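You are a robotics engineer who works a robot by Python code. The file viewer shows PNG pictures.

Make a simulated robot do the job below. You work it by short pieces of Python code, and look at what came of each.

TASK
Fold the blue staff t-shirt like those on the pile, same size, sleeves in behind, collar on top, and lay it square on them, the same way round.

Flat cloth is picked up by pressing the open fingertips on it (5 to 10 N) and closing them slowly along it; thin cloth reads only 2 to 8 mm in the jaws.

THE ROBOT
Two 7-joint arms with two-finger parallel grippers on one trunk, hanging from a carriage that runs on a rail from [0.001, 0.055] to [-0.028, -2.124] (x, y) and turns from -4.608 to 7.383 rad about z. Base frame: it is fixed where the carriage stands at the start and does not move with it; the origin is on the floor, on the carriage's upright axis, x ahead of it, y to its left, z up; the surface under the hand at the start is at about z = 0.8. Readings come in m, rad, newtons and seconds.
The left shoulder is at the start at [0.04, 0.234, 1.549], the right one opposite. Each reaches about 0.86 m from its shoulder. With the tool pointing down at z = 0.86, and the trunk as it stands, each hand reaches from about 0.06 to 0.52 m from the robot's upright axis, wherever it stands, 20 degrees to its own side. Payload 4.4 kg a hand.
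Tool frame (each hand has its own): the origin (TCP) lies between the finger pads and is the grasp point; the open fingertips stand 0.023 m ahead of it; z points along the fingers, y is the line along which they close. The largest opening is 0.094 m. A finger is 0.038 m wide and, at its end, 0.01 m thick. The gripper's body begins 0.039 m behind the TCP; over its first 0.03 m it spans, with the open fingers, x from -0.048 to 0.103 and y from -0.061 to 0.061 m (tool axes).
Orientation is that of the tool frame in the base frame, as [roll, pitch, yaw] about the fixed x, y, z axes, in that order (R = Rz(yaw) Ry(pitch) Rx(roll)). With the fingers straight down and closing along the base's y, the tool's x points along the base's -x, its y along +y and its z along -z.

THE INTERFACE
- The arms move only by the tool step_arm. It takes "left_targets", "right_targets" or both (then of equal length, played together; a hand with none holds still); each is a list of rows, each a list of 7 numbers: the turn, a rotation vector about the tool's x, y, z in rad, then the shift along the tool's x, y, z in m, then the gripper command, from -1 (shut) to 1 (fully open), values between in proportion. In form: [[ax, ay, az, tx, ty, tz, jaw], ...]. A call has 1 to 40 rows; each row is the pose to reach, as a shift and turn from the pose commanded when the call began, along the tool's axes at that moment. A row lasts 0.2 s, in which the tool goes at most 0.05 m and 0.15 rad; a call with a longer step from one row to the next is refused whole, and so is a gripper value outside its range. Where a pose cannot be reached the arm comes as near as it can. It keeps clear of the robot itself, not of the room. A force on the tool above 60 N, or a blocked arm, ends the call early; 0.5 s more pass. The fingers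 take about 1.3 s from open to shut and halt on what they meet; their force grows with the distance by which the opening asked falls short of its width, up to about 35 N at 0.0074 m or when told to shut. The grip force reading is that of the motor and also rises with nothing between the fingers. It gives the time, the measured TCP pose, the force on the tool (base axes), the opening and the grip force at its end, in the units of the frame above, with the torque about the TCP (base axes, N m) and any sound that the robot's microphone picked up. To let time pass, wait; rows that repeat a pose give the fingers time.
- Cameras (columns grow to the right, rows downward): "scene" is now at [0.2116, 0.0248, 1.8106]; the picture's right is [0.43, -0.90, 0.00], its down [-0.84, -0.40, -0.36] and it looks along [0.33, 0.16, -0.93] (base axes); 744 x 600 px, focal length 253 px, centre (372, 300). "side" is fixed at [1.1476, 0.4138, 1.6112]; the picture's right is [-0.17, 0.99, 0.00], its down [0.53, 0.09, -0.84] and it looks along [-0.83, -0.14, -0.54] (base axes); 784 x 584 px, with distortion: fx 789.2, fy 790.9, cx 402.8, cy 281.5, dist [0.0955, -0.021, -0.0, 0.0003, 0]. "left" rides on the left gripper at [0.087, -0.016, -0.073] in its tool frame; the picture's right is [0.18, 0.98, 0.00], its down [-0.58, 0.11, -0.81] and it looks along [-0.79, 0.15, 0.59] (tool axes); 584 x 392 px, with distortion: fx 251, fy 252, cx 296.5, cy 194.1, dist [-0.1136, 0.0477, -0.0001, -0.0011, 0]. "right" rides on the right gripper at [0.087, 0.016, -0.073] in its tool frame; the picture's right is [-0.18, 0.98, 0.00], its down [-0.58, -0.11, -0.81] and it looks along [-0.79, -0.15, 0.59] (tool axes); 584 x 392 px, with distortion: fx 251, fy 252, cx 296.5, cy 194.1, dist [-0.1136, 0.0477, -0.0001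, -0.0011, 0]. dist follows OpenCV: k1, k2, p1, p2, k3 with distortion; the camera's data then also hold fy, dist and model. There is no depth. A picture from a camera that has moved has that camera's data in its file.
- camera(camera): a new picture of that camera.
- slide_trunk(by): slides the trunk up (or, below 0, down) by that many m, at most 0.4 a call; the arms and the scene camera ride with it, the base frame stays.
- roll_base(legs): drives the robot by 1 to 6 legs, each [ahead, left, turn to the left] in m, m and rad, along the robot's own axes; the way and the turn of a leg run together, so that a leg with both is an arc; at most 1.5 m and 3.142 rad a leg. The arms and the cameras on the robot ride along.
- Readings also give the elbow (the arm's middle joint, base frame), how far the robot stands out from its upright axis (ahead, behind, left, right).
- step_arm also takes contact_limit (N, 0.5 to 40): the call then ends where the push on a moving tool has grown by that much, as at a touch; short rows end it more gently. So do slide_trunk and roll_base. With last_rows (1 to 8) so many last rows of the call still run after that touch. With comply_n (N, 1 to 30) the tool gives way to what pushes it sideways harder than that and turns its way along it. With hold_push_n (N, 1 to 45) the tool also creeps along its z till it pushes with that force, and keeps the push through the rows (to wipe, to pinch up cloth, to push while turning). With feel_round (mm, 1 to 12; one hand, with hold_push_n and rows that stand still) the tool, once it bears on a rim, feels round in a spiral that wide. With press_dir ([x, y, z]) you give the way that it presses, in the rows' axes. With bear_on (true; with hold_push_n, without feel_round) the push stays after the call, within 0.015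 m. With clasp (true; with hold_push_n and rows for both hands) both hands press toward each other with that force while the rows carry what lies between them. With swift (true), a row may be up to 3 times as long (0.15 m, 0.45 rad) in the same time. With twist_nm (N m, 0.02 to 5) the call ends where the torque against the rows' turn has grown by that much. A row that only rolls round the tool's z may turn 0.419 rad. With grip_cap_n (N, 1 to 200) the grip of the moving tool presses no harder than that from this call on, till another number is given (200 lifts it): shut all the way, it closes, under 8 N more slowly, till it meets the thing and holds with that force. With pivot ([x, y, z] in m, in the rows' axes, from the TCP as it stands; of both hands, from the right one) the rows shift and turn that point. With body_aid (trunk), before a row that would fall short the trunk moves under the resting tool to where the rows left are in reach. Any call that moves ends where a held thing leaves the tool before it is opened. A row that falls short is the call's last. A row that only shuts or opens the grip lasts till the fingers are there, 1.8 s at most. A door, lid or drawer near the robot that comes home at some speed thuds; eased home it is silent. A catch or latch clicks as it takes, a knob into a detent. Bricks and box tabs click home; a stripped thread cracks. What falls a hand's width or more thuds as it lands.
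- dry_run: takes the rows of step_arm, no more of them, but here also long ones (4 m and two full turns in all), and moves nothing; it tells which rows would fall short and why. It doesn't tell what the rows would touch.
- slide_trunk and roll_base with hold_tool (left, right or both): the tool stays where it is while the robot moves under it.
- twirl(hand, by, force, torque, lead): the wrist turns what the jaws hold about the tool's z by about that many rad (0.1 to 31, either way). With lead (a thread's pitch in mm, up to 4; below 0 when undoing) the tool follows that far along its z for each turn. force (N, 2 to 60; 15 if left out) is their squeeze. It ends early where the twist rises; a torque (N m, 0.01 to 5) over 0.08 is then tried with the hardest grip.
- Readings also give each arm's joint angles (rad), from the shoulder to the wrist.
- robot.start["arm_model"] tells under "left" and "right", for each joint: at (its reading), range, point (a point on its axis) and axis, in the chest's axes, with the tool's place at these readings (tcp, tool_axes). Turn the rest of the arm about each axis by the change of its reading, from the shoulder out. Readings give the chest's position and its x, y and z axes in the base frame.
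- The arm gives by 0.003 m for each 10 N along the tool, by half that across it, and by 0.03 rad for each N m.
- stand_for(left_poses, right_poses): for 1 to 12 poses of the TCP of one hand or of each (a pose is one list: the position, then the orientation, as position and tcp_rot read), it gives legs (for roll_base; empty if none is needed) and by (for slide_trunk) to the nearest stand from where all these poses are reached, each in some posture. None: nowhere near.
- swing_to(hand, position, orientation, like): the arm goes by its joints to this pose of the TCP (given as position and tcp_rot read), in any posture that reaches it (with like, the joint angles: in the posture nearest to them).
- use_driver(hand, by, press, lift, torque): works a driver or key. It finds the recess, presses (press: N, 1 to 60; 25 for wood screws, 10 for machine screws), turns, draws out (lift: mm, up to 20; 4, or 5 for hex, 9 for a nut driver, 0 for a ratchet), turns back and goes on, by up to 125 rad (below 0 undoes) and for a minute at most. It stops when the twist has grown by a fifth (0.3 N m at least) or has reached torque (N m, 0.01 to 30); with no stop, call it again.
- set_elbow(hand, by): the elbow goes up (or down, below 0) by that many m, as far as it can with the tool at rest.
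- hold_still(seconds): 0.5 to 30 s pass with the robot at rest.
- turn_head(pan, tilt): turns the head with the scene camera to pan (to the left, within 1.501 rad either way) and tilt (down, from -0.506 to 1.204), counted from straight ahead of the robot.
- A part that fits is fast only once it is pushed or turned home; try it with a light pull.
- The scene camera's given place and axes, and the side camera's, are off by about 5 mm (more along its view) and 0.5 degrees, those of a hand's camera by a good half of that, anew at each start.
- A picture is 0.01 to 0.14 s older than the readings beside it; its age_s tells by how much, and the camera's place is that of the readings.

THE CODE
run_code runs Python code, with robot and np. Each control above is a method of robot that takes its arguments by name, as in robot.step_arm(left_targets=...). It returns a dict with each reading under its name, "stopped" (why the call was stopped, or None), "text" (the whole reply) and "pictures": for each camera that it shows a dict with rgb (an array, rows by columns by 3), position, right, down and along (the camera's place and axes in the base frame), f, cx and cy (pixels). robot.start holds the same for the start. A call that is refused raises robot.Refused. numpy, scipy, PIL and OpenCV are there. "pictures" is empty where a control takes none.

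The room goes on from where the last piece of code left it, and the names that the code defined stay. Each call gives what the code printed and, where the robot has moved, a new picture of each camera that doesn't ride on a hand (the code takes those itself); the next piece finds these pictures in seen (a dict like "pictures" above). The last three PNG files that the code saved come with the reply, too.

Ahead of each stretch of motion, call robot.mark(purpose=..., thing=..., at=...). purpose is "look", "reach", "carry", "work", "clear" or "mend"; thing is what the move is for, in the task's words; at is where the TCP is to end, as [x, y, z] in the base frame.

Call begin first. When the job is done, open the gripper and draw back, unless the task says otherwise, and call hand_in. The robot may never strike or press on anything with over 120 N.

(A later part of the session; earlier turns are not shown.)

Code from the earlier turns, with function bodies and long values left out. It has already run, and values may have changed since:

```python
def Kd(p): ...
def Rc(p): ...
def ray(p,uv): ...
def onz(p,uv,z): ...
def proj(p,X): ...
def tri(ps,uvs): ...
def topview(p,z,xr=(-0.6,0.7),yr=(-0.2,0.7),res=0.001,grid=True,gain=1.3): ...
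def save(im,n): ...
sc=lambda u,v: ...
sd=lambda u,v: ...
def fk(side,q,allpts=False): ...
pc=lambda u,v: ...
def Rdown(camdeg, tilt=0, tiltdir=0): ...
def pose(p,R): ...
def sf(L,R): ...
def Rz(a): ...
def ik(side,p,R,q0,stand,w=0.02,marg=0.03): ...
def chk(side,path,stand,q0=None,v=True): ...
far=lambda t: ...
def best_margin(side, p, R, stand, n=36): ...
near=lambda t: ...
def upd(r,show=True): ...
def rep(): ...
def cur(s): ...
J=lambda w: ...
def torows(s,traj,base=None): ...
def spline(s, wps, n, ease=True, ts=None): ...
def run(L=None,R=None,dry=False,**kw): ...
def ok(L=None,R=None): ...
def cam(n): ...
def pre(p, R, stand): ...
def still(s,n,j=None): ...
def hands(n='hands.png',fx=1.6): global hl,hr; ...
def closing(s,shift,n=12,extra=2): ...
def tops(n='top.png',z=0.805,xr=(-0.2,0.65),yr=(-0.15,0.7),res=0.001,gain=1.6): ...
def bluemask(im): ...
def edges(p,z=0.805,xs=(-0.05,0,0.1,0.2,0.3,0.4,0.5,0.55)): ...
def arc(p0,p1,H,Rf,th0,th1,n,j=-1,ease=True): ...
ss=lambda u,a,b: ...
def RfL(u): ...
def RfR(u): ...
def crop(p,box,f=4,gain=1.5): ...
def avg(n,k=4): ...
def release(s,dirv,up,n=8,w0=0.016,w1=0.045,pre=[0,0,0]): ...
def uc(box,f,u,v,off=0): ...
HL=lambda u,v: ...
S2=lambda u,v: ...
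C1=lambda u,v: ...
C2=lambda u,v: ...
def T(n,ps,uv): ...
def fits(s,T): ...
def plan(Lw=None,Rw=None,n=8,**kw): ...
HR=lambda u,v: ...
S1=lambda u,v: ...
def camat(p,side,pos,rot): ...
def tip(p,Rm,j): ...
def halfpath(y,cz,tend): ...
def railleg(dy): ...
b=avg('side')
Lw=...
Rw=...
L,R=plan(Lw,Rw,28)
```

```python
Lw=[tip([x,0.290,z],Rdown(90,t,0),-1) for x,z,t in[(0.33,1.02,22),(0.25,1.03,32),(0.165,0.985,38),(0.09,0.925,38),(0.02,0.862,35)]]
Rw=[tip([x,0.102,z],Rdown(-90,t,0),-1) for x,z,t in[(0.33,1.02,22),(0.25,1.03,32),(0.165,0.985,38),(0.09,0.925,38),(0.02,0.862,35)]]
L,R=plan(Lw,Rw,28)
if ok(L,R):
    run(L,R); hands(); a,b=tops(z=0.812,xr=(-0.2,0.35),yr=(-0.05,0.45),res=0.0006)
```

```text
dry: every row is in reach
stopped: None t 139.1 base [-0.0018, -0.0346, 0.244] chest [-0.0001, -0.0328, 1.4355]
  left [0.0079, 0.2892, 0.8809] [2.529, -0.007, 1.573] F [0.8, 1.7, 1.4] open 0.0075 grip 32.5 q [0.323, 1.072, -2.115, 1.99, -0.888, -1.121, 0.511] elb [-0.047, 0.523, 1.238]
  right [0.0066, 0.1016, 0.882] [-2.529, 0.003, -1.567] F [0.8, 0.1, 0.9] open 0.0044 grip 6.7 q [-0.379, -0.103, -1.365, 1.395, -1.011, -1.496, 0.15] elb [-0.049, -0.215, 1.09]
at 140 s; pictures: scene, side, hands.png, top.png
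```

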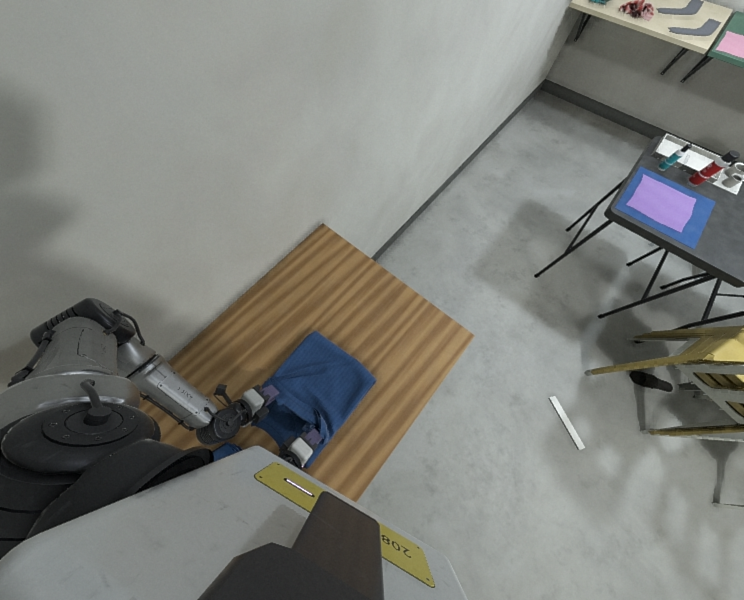

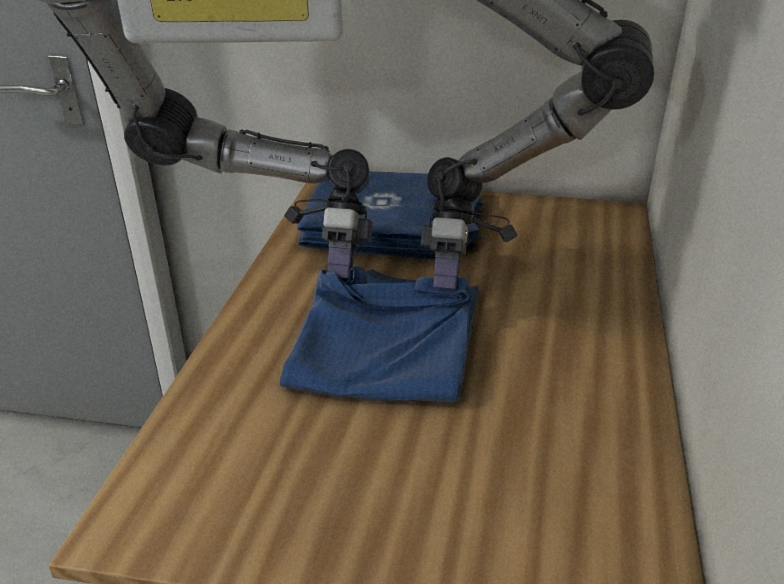

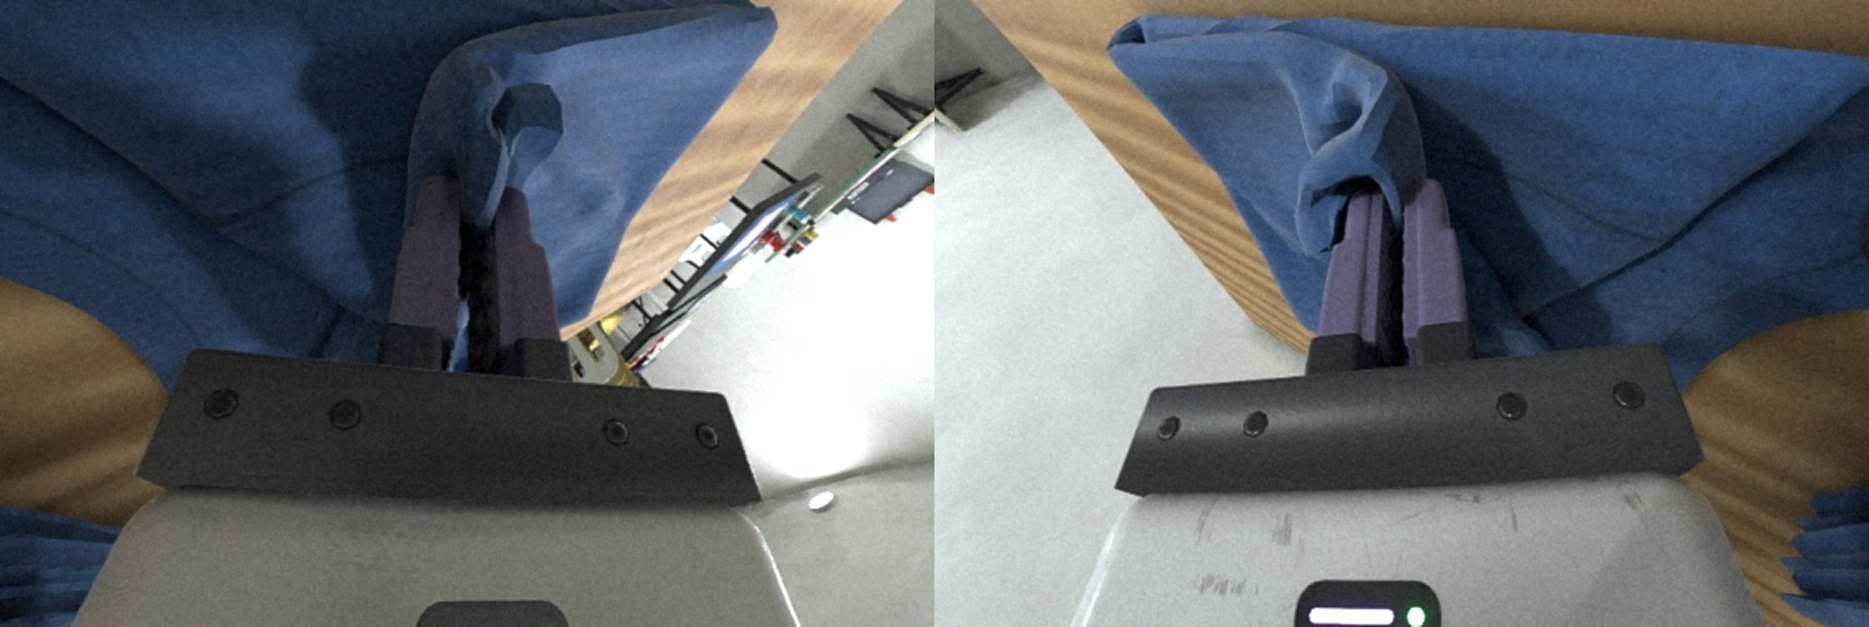

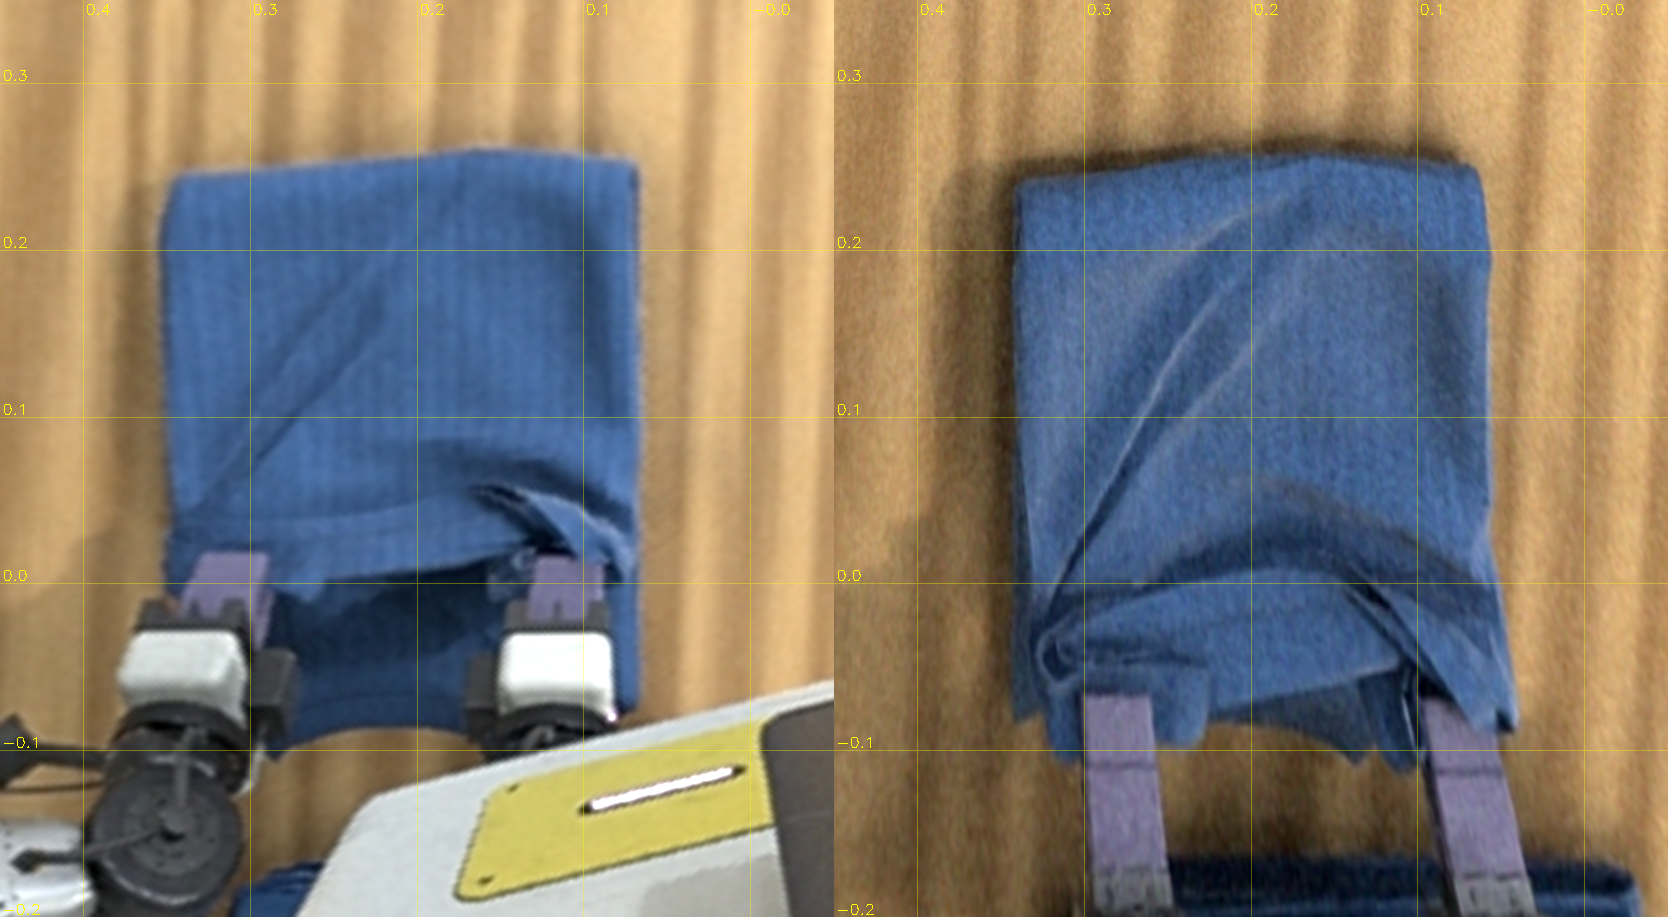

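```python
L,R=plan([tip([0.002,0.291,0.840],Rdown(90,35,0),-1)],[tip([-0.012,0.101,0.840],Rdown(-90,35,0),-1)],7)
if ok(L,R):
    run(L,R); hands(); a,b=tops(z=0.812,xr=(-0.2,0.35),yr=(-0.05,0.45),res=0.0006)
```

```text
dry: every row is in reach
stopped: None t 141.4 base [-0.0018, -0.0346, 0.244] chest [-0.0002, -0.0327, 1.435]
  left [-0.0117, 0.2902, 0.8588] [2.531, 0.005, 1.572] F [1.5, 2.2, 1.4] open 0.0075 grip 32.3 q [0.274, 1.035, -2.114, 1.899, -0.941, -1.11, 0.588] elb [-0.051, 0.514, 1.225]
  right [-0.0244, 0.1013, 0.8581] [-2.533, -0.002, -1.576] F [1.2, -0.2, 1.7] open 0.0044 grip 6.8 q [-0.377, -0.14, -1.415, 1.248, -1.004, -1.487, 0.274] elb [-0.051, -0.202, 1.092]
at 142 s; pictures: scene, side, hands.png, top.png
```

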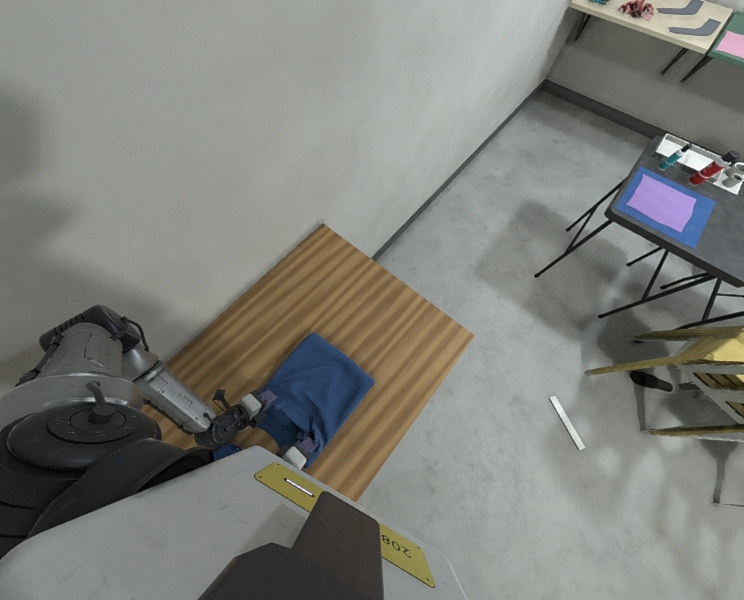

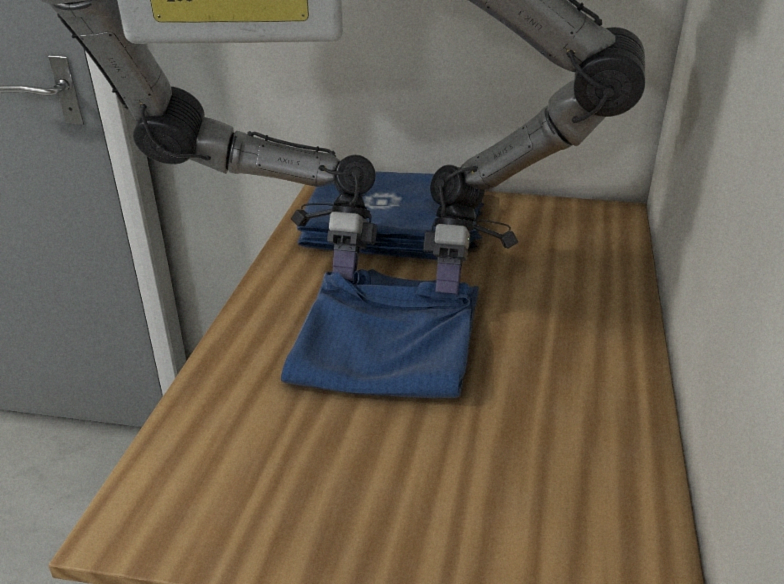

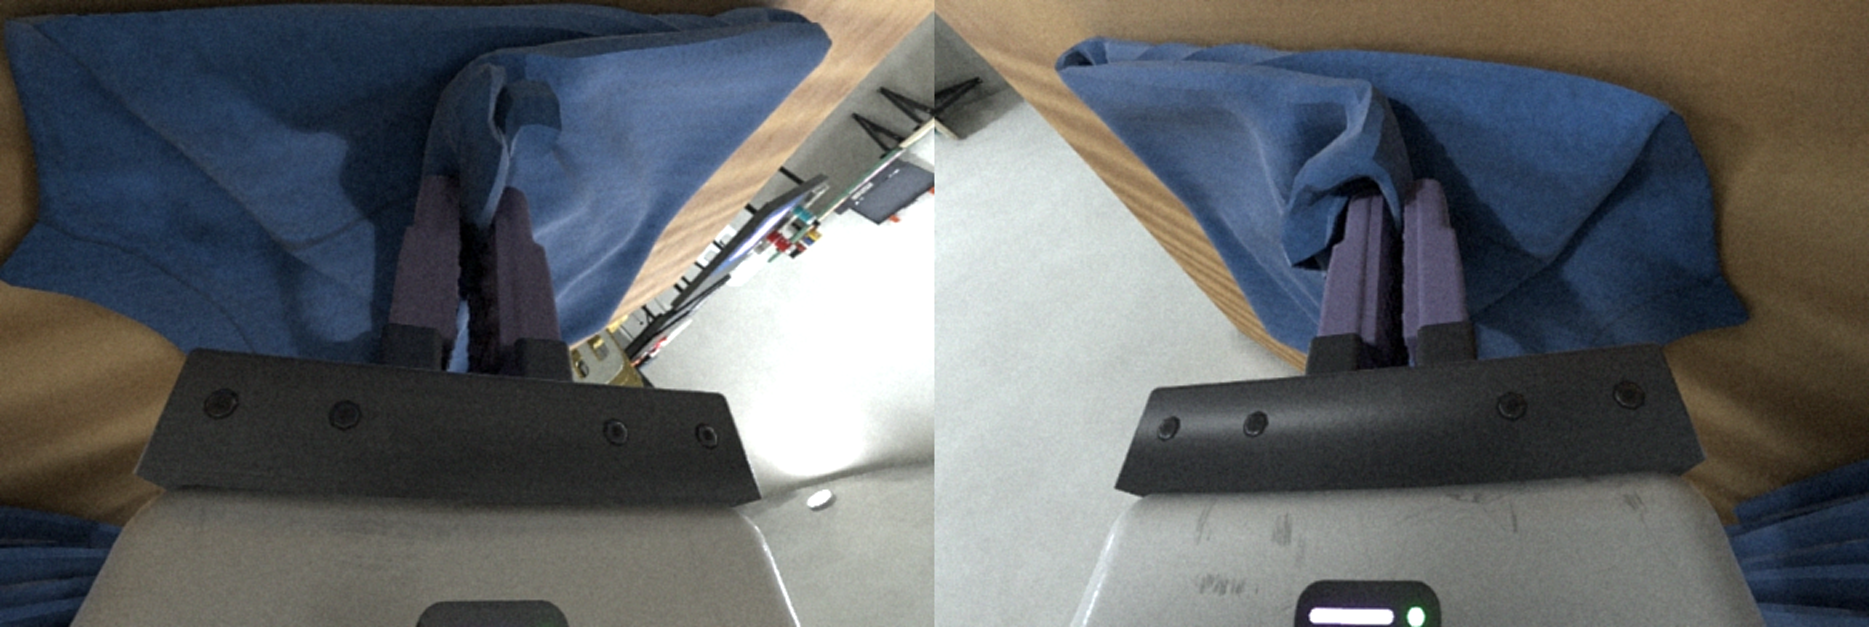

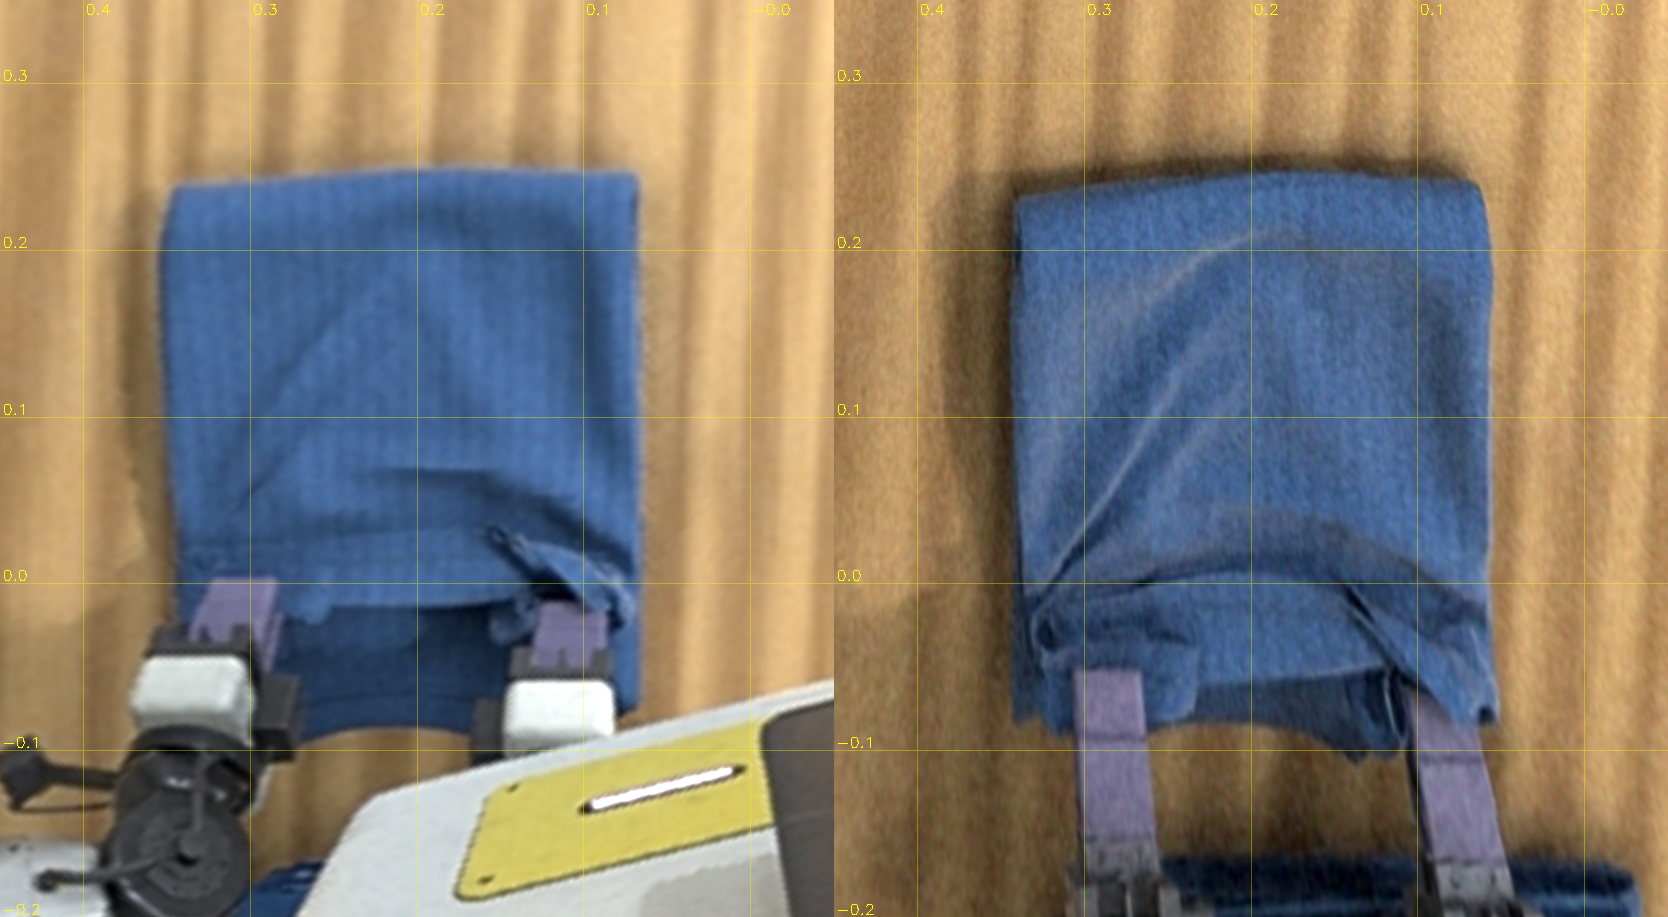

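```python
robot.mark(purpose='clear',thing='hem of the blue t-shirt',at=[0.018,0.195,0.868])
L,R=plan([tip([0.001,0.291,0.846],Rdown(90,27,0),J(0.022)),tip([0.008,0.290,0.85],Rdown(90,10,0),J(0.046)),tip([0.018,0.288,0.846],Rdown(90,6,180),J(0.068))],
 [tip([-0.013,0.101,0.846],Rdown(-90,27,0),J(0.022)),tip([-0.002,0.103,0.85],Rdown(-90,10,0),J(0.046)),tip([0.012,0.106,0.846],Rdown(-90,6,180),J(0.068))],10)
L=[(cur('left')[0],cur('left')[1],J(0.016))]+[(p,r,max(j,J(0.016))) for p,r,j in L]
R=[(cur('right')[0],cur('right')[1],J(0.016))]+[(p,r,max(j,J(0.016))) for p,r,j in R]
if ok(L,R):
    run(L,R); hands(); a,b=tops(z=0.825,xr=(-0.2,0.35),yr=(-0.05,0.45),res=0.0006)
```

```text
dry: every row is in reach
stopped: None t 149.2 base [-0.0018, -0.0346, 0.244] chest [-0.0002, -0.0327, 1.4349]
  left [0.0205, 0.2883, 0.8688] [-3.037, -0.002, 1.571] F [0.1, 0.1, -1.0] open 0.0684 grip 0.1 q [0.675, 1.009, -2.196, 2.056, 0.283, -0.93, -0.094] elb [0.029, 0.529, 1.251]
  right [0.0143, 0.1065, 0.8692] [3.039, 0.0, -1.566] F [0.5, 1.0, -0.3] open 0.0684 grip 0.1 q [-0.358, -0.117, -1.093, 1.557, -0.271, -1.518, -0.251] elb [-0.034, -0.209, 1.085]
at 151 s; pictures: scene, side, hands.png, top.png
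```

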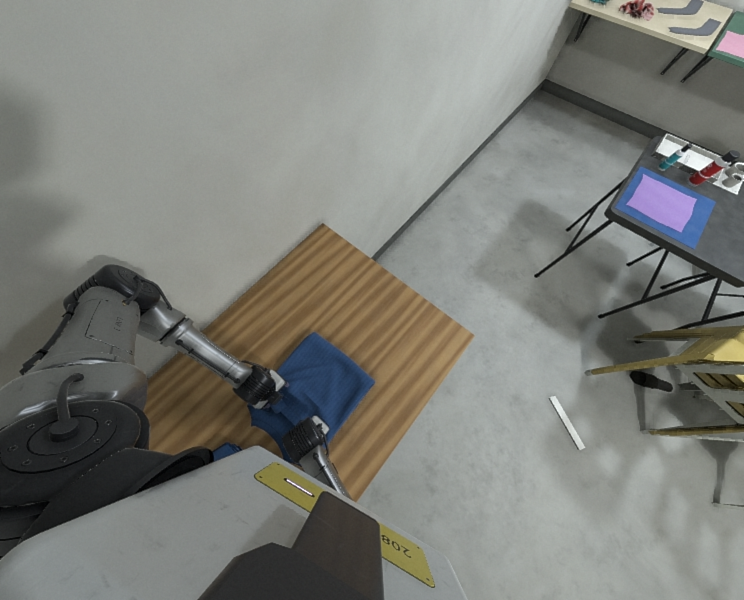

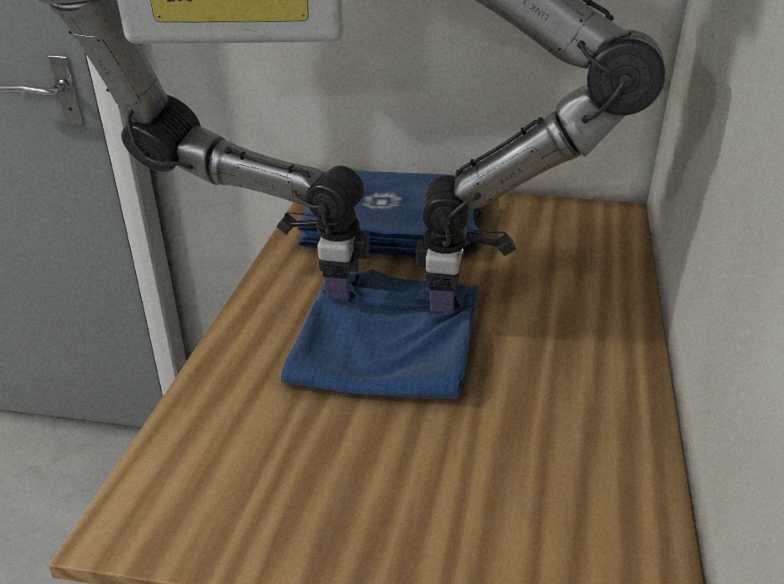

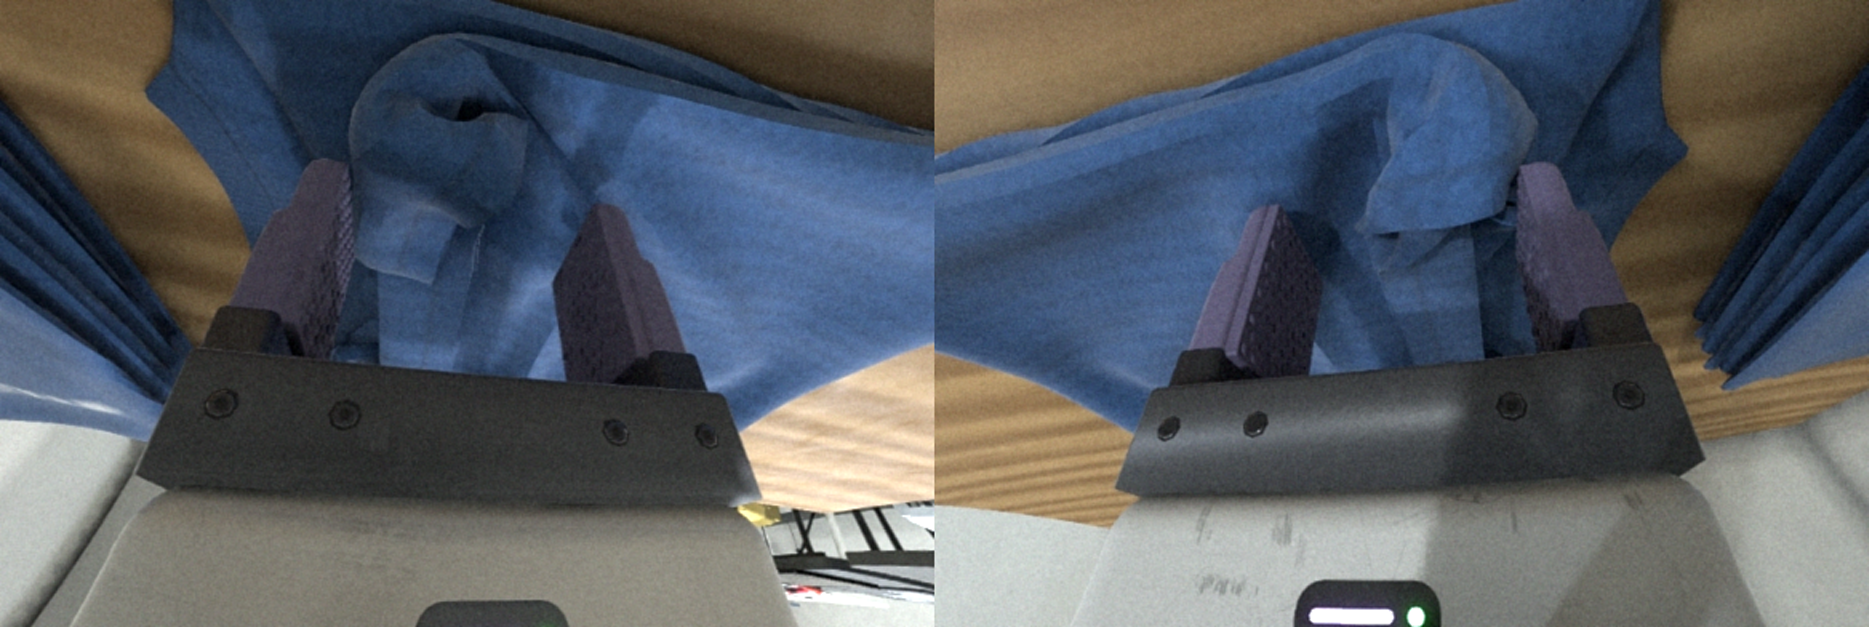

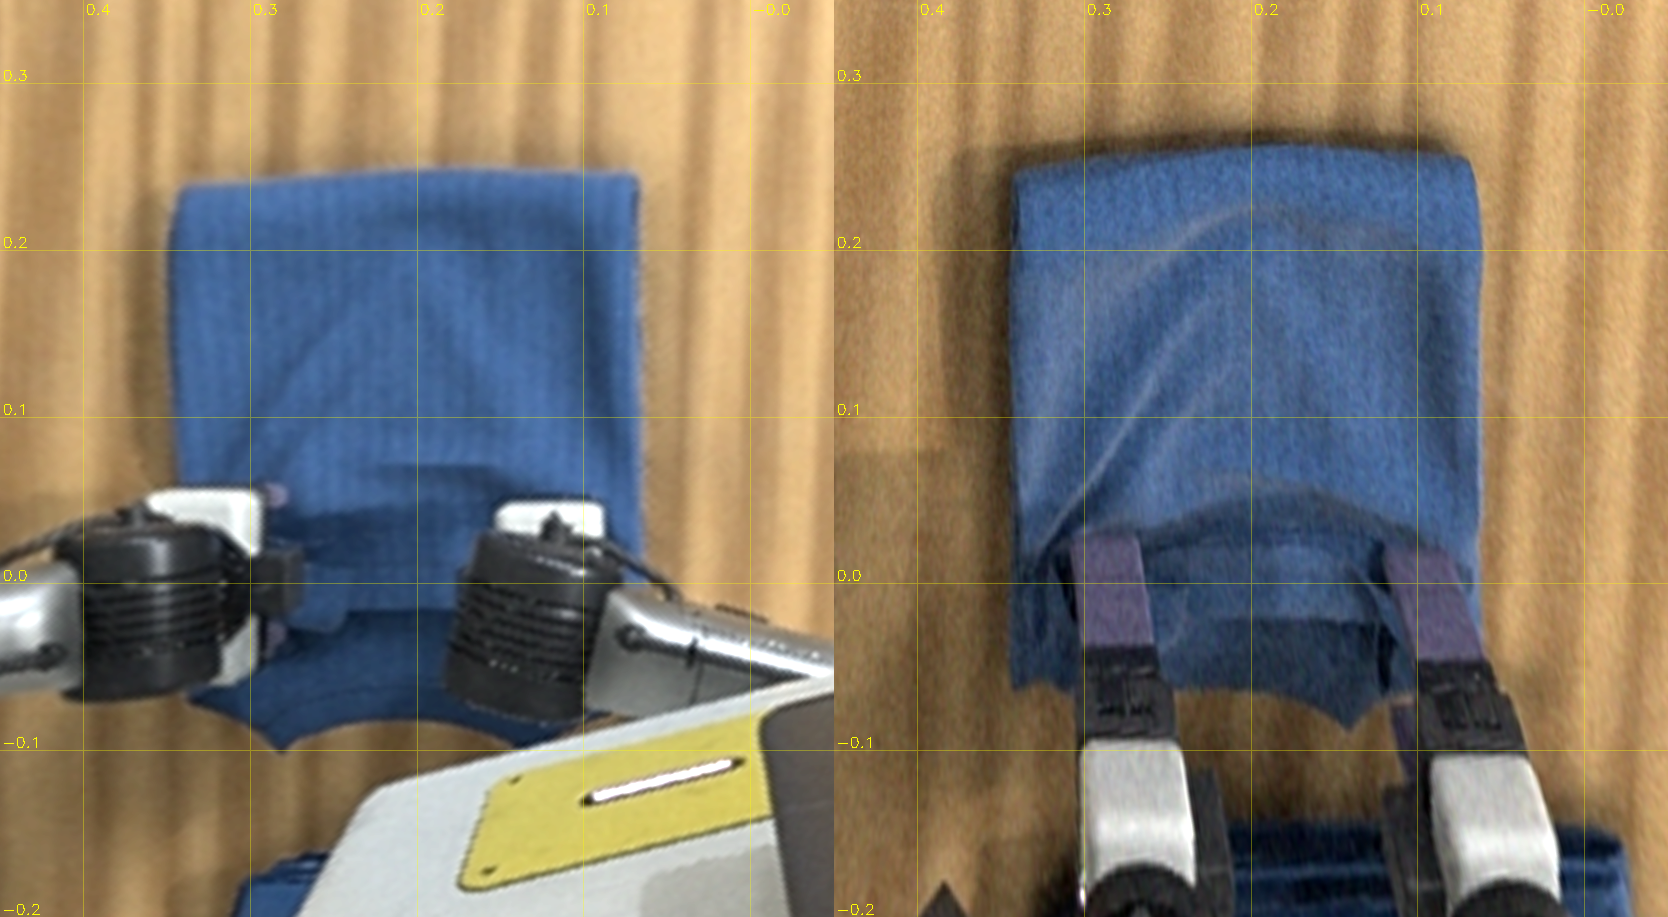

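```python
robot.mark(purpose='work',thing='hem of the blue t-shirt (smoothing)',at=[-0.10,0.195,0.855])
L,R=plan([tip([x,0.290,z],Rdown(90,t,180),J(w)) for x,z,t,w in[(-0.005,0.838,8,0.068),(-0.04,0.836,10,0.068),(-0.075,0.833,10,0.06),(-0.108,0.832,10,0.045)]],
 [tip([x,0.104,z],Rdown(-90,t,180),J(w)) for x,z,t,w in[(-0.01,0.838,8,0.068),(-0.044,0.836,10,0.068),(-0.078,0.833,10,0.06),(-0.108,0.832,10,0.045)]],15)
if ok(L,R):
    run(L,R); hands(); a,b=tops(z=0.82,xr=(-0.2,0.35),yr=(-0.05,0.45),res=0.0006)
```

```text
dry: every row is in reach
stopped: None t 154.5 base [-0.0018, -0.0346, 0.244] chest [-0.0002, -0.0327, 1.4348]
  left [-0.104, 0.29, 0.8543] [-2.971, 0.0, 1.571] F [1.0, 0.2, -0.5] open 0.0442 grip 0.0 q [0.368, 1.068, -2.145, 1.997, 0.037, -0.895, 0.0] elb [-0.039, 0.524, 1.239]
  right [-0.1041, 0.1039, 0.8549] [2.969, 0.0, -1.571] F [0.9, -0.6, 1.2] open 0.0447 grip 0.1 q [-0.452, -0.129, -1.246, 1.403, -0.3, -1.4, -0.058] elb [-0.07, -0.212, 1.1]
at 156 s; pictures: scene, side, hands.png, top.png
```

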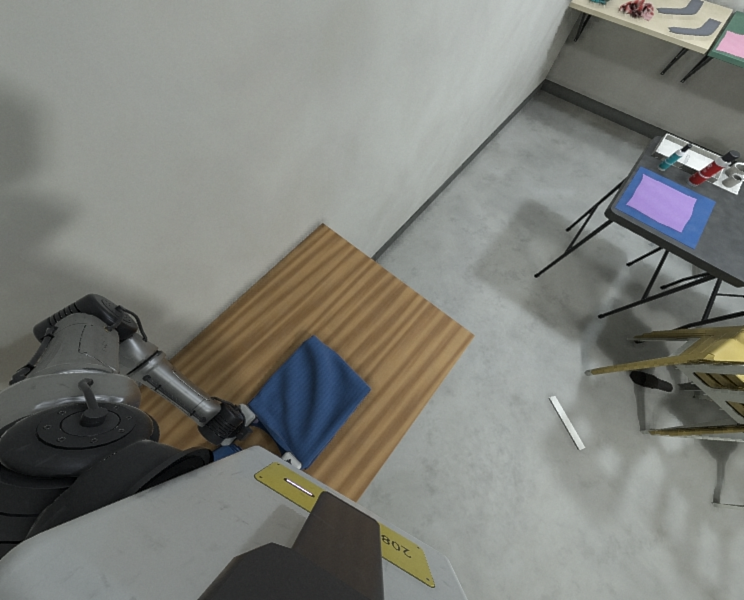

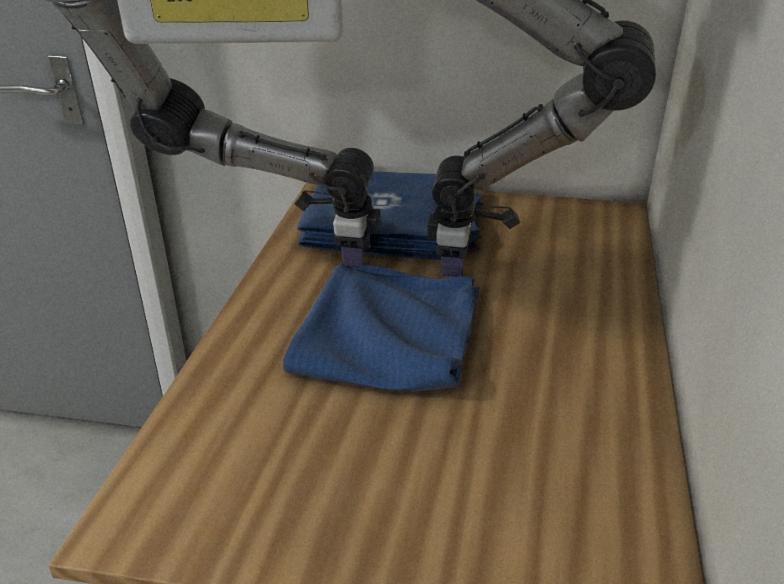

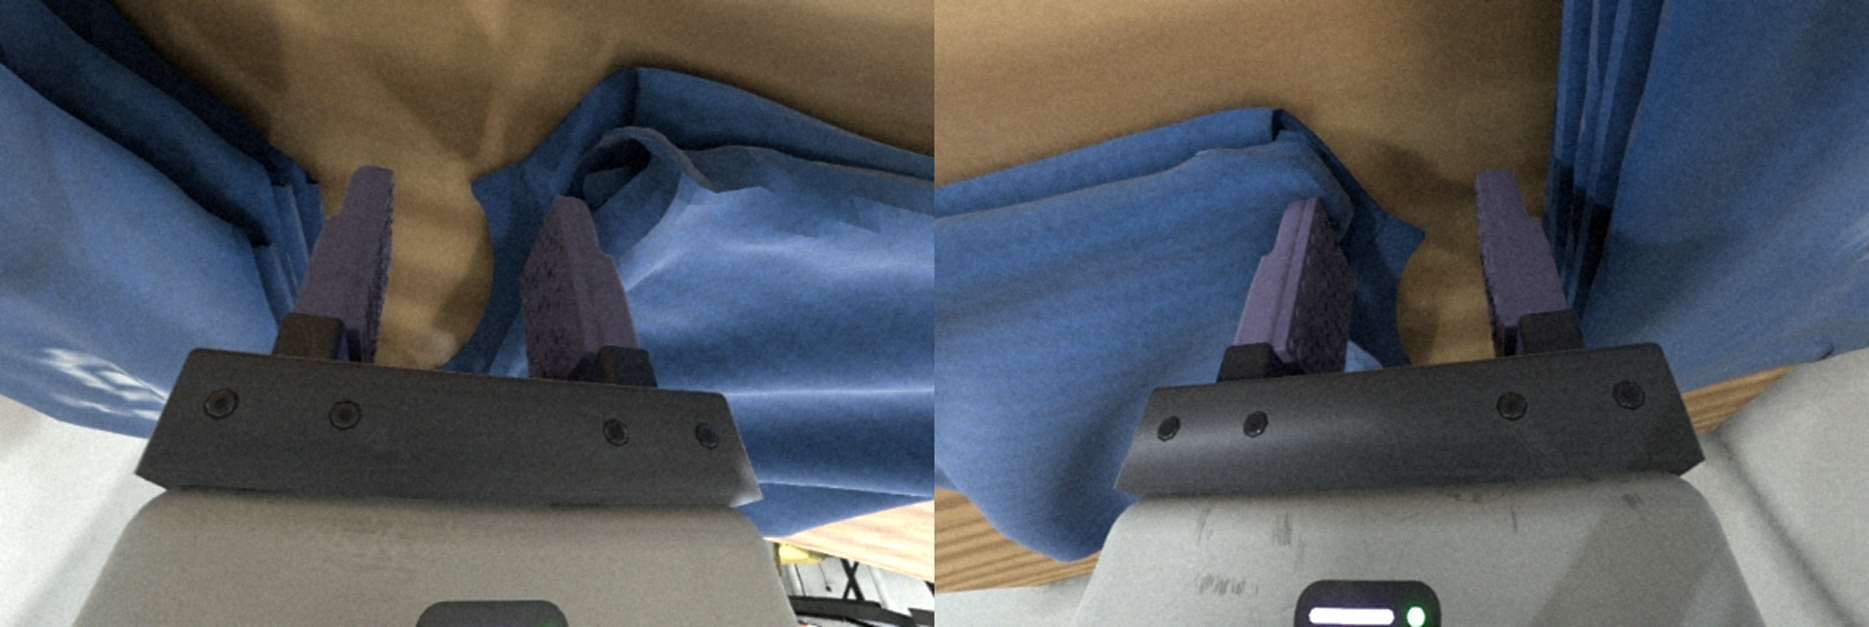

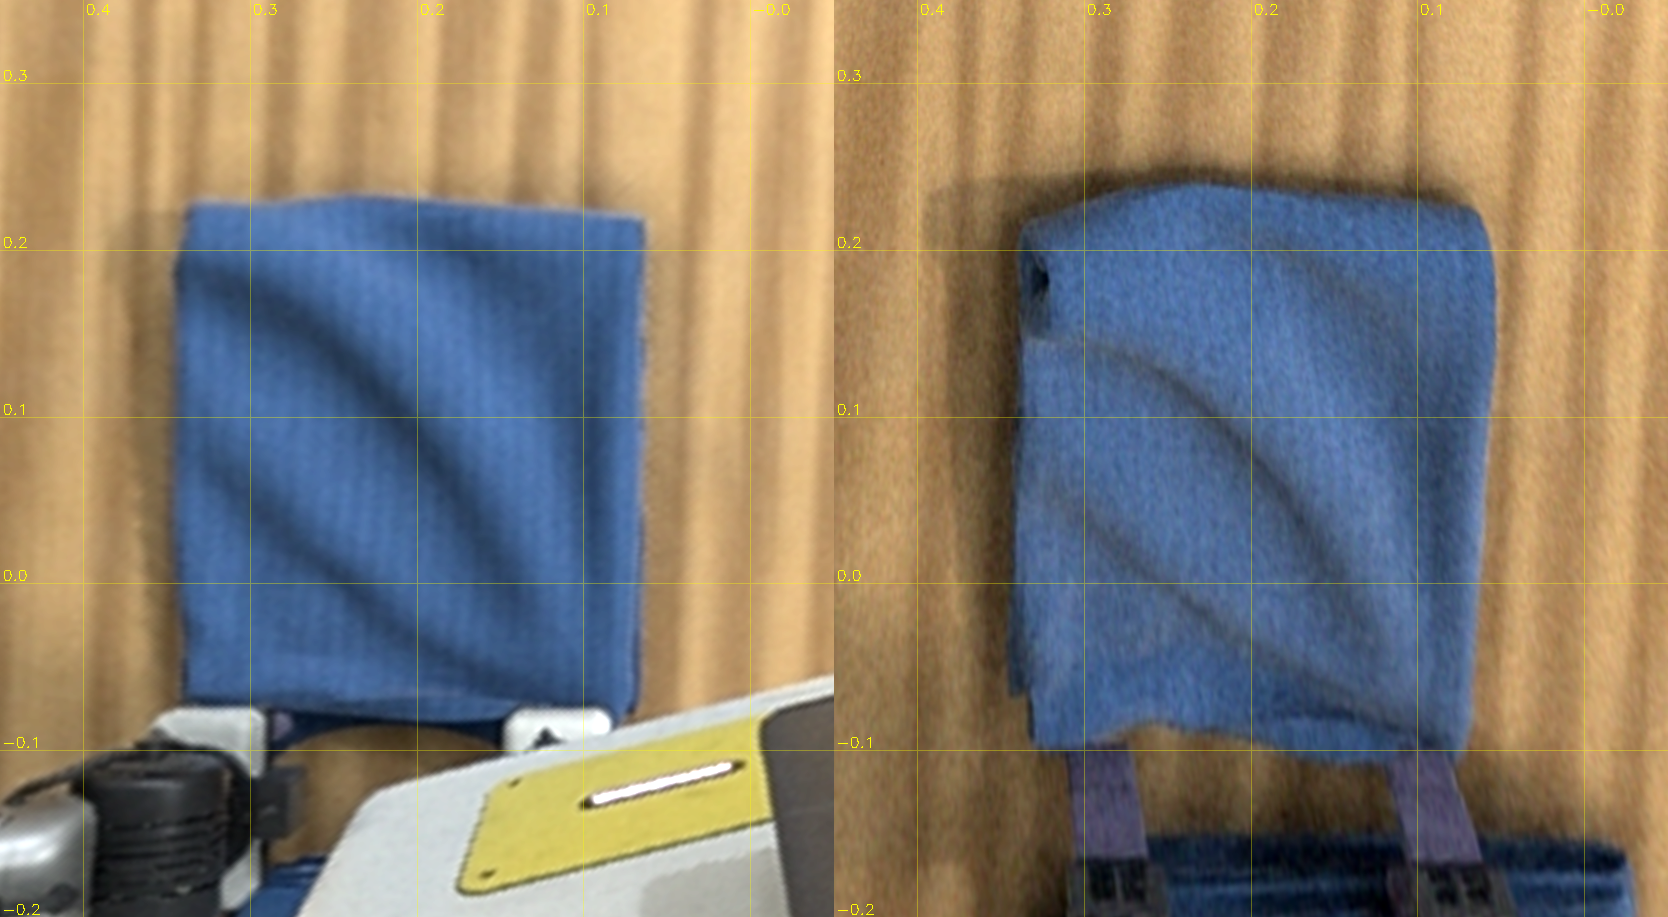

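```python
robot.mark(purpose='reach',thing='crease of the folded blue t-shirt',at=[0.21,0.195,0.84])
L,R=plan([([-0.11,0.29,0.89],Rdown(90,8,180),J(0.045)),([-0.06,0.30,0.945],Rdown(100,5,180),J(0.045))],[([-0.11,0.104,0.89],Rdown(-90,8,180),J(0.045)),([-0.06,0.095,0.945],Rdown(-90,5,180),J(0.045))],9)
if ok(L,R):
    run(L,R); hands(); b=avg('side'); save(crop(b,(270,240,500,410),7,1.8),'c1.png'); a,b=tops(z=0.82,xr=(-0.2,0.35),yr=(-0.05,0.45),res=0.0006)
```

```text
dry: every row is in reach
stopped: None t 158.4 base [-0.0018, -0.0345, 0.244] chest [-0.0003, -0.0328, 1.4348]
  left [-0.06, 0.3001, 0.9457] [-3.051, -0.01, 1.744] F [-0.2, 0.1, -0.7] open 0.0442 grip 0.1 q [0.429, 1.292, -2.065, 2.311, 0.051, -0.998, 0.033] elb [-0.064, 0.556, 1.311]
  right [-0.0601, 0.0947, 0.945] [3.046, -0.002, -1.569] F [-0.6, 0.1, 0.1] open 0.0447 grip 0.1 q [-0.473, -0.082, -1.278, 1.756, -0.382, -1.688, -0.131] elb [-0.076, -0.231, 1.101]
at 159 s; pictures: scene, side, hands.png, c1.png, top.png
```

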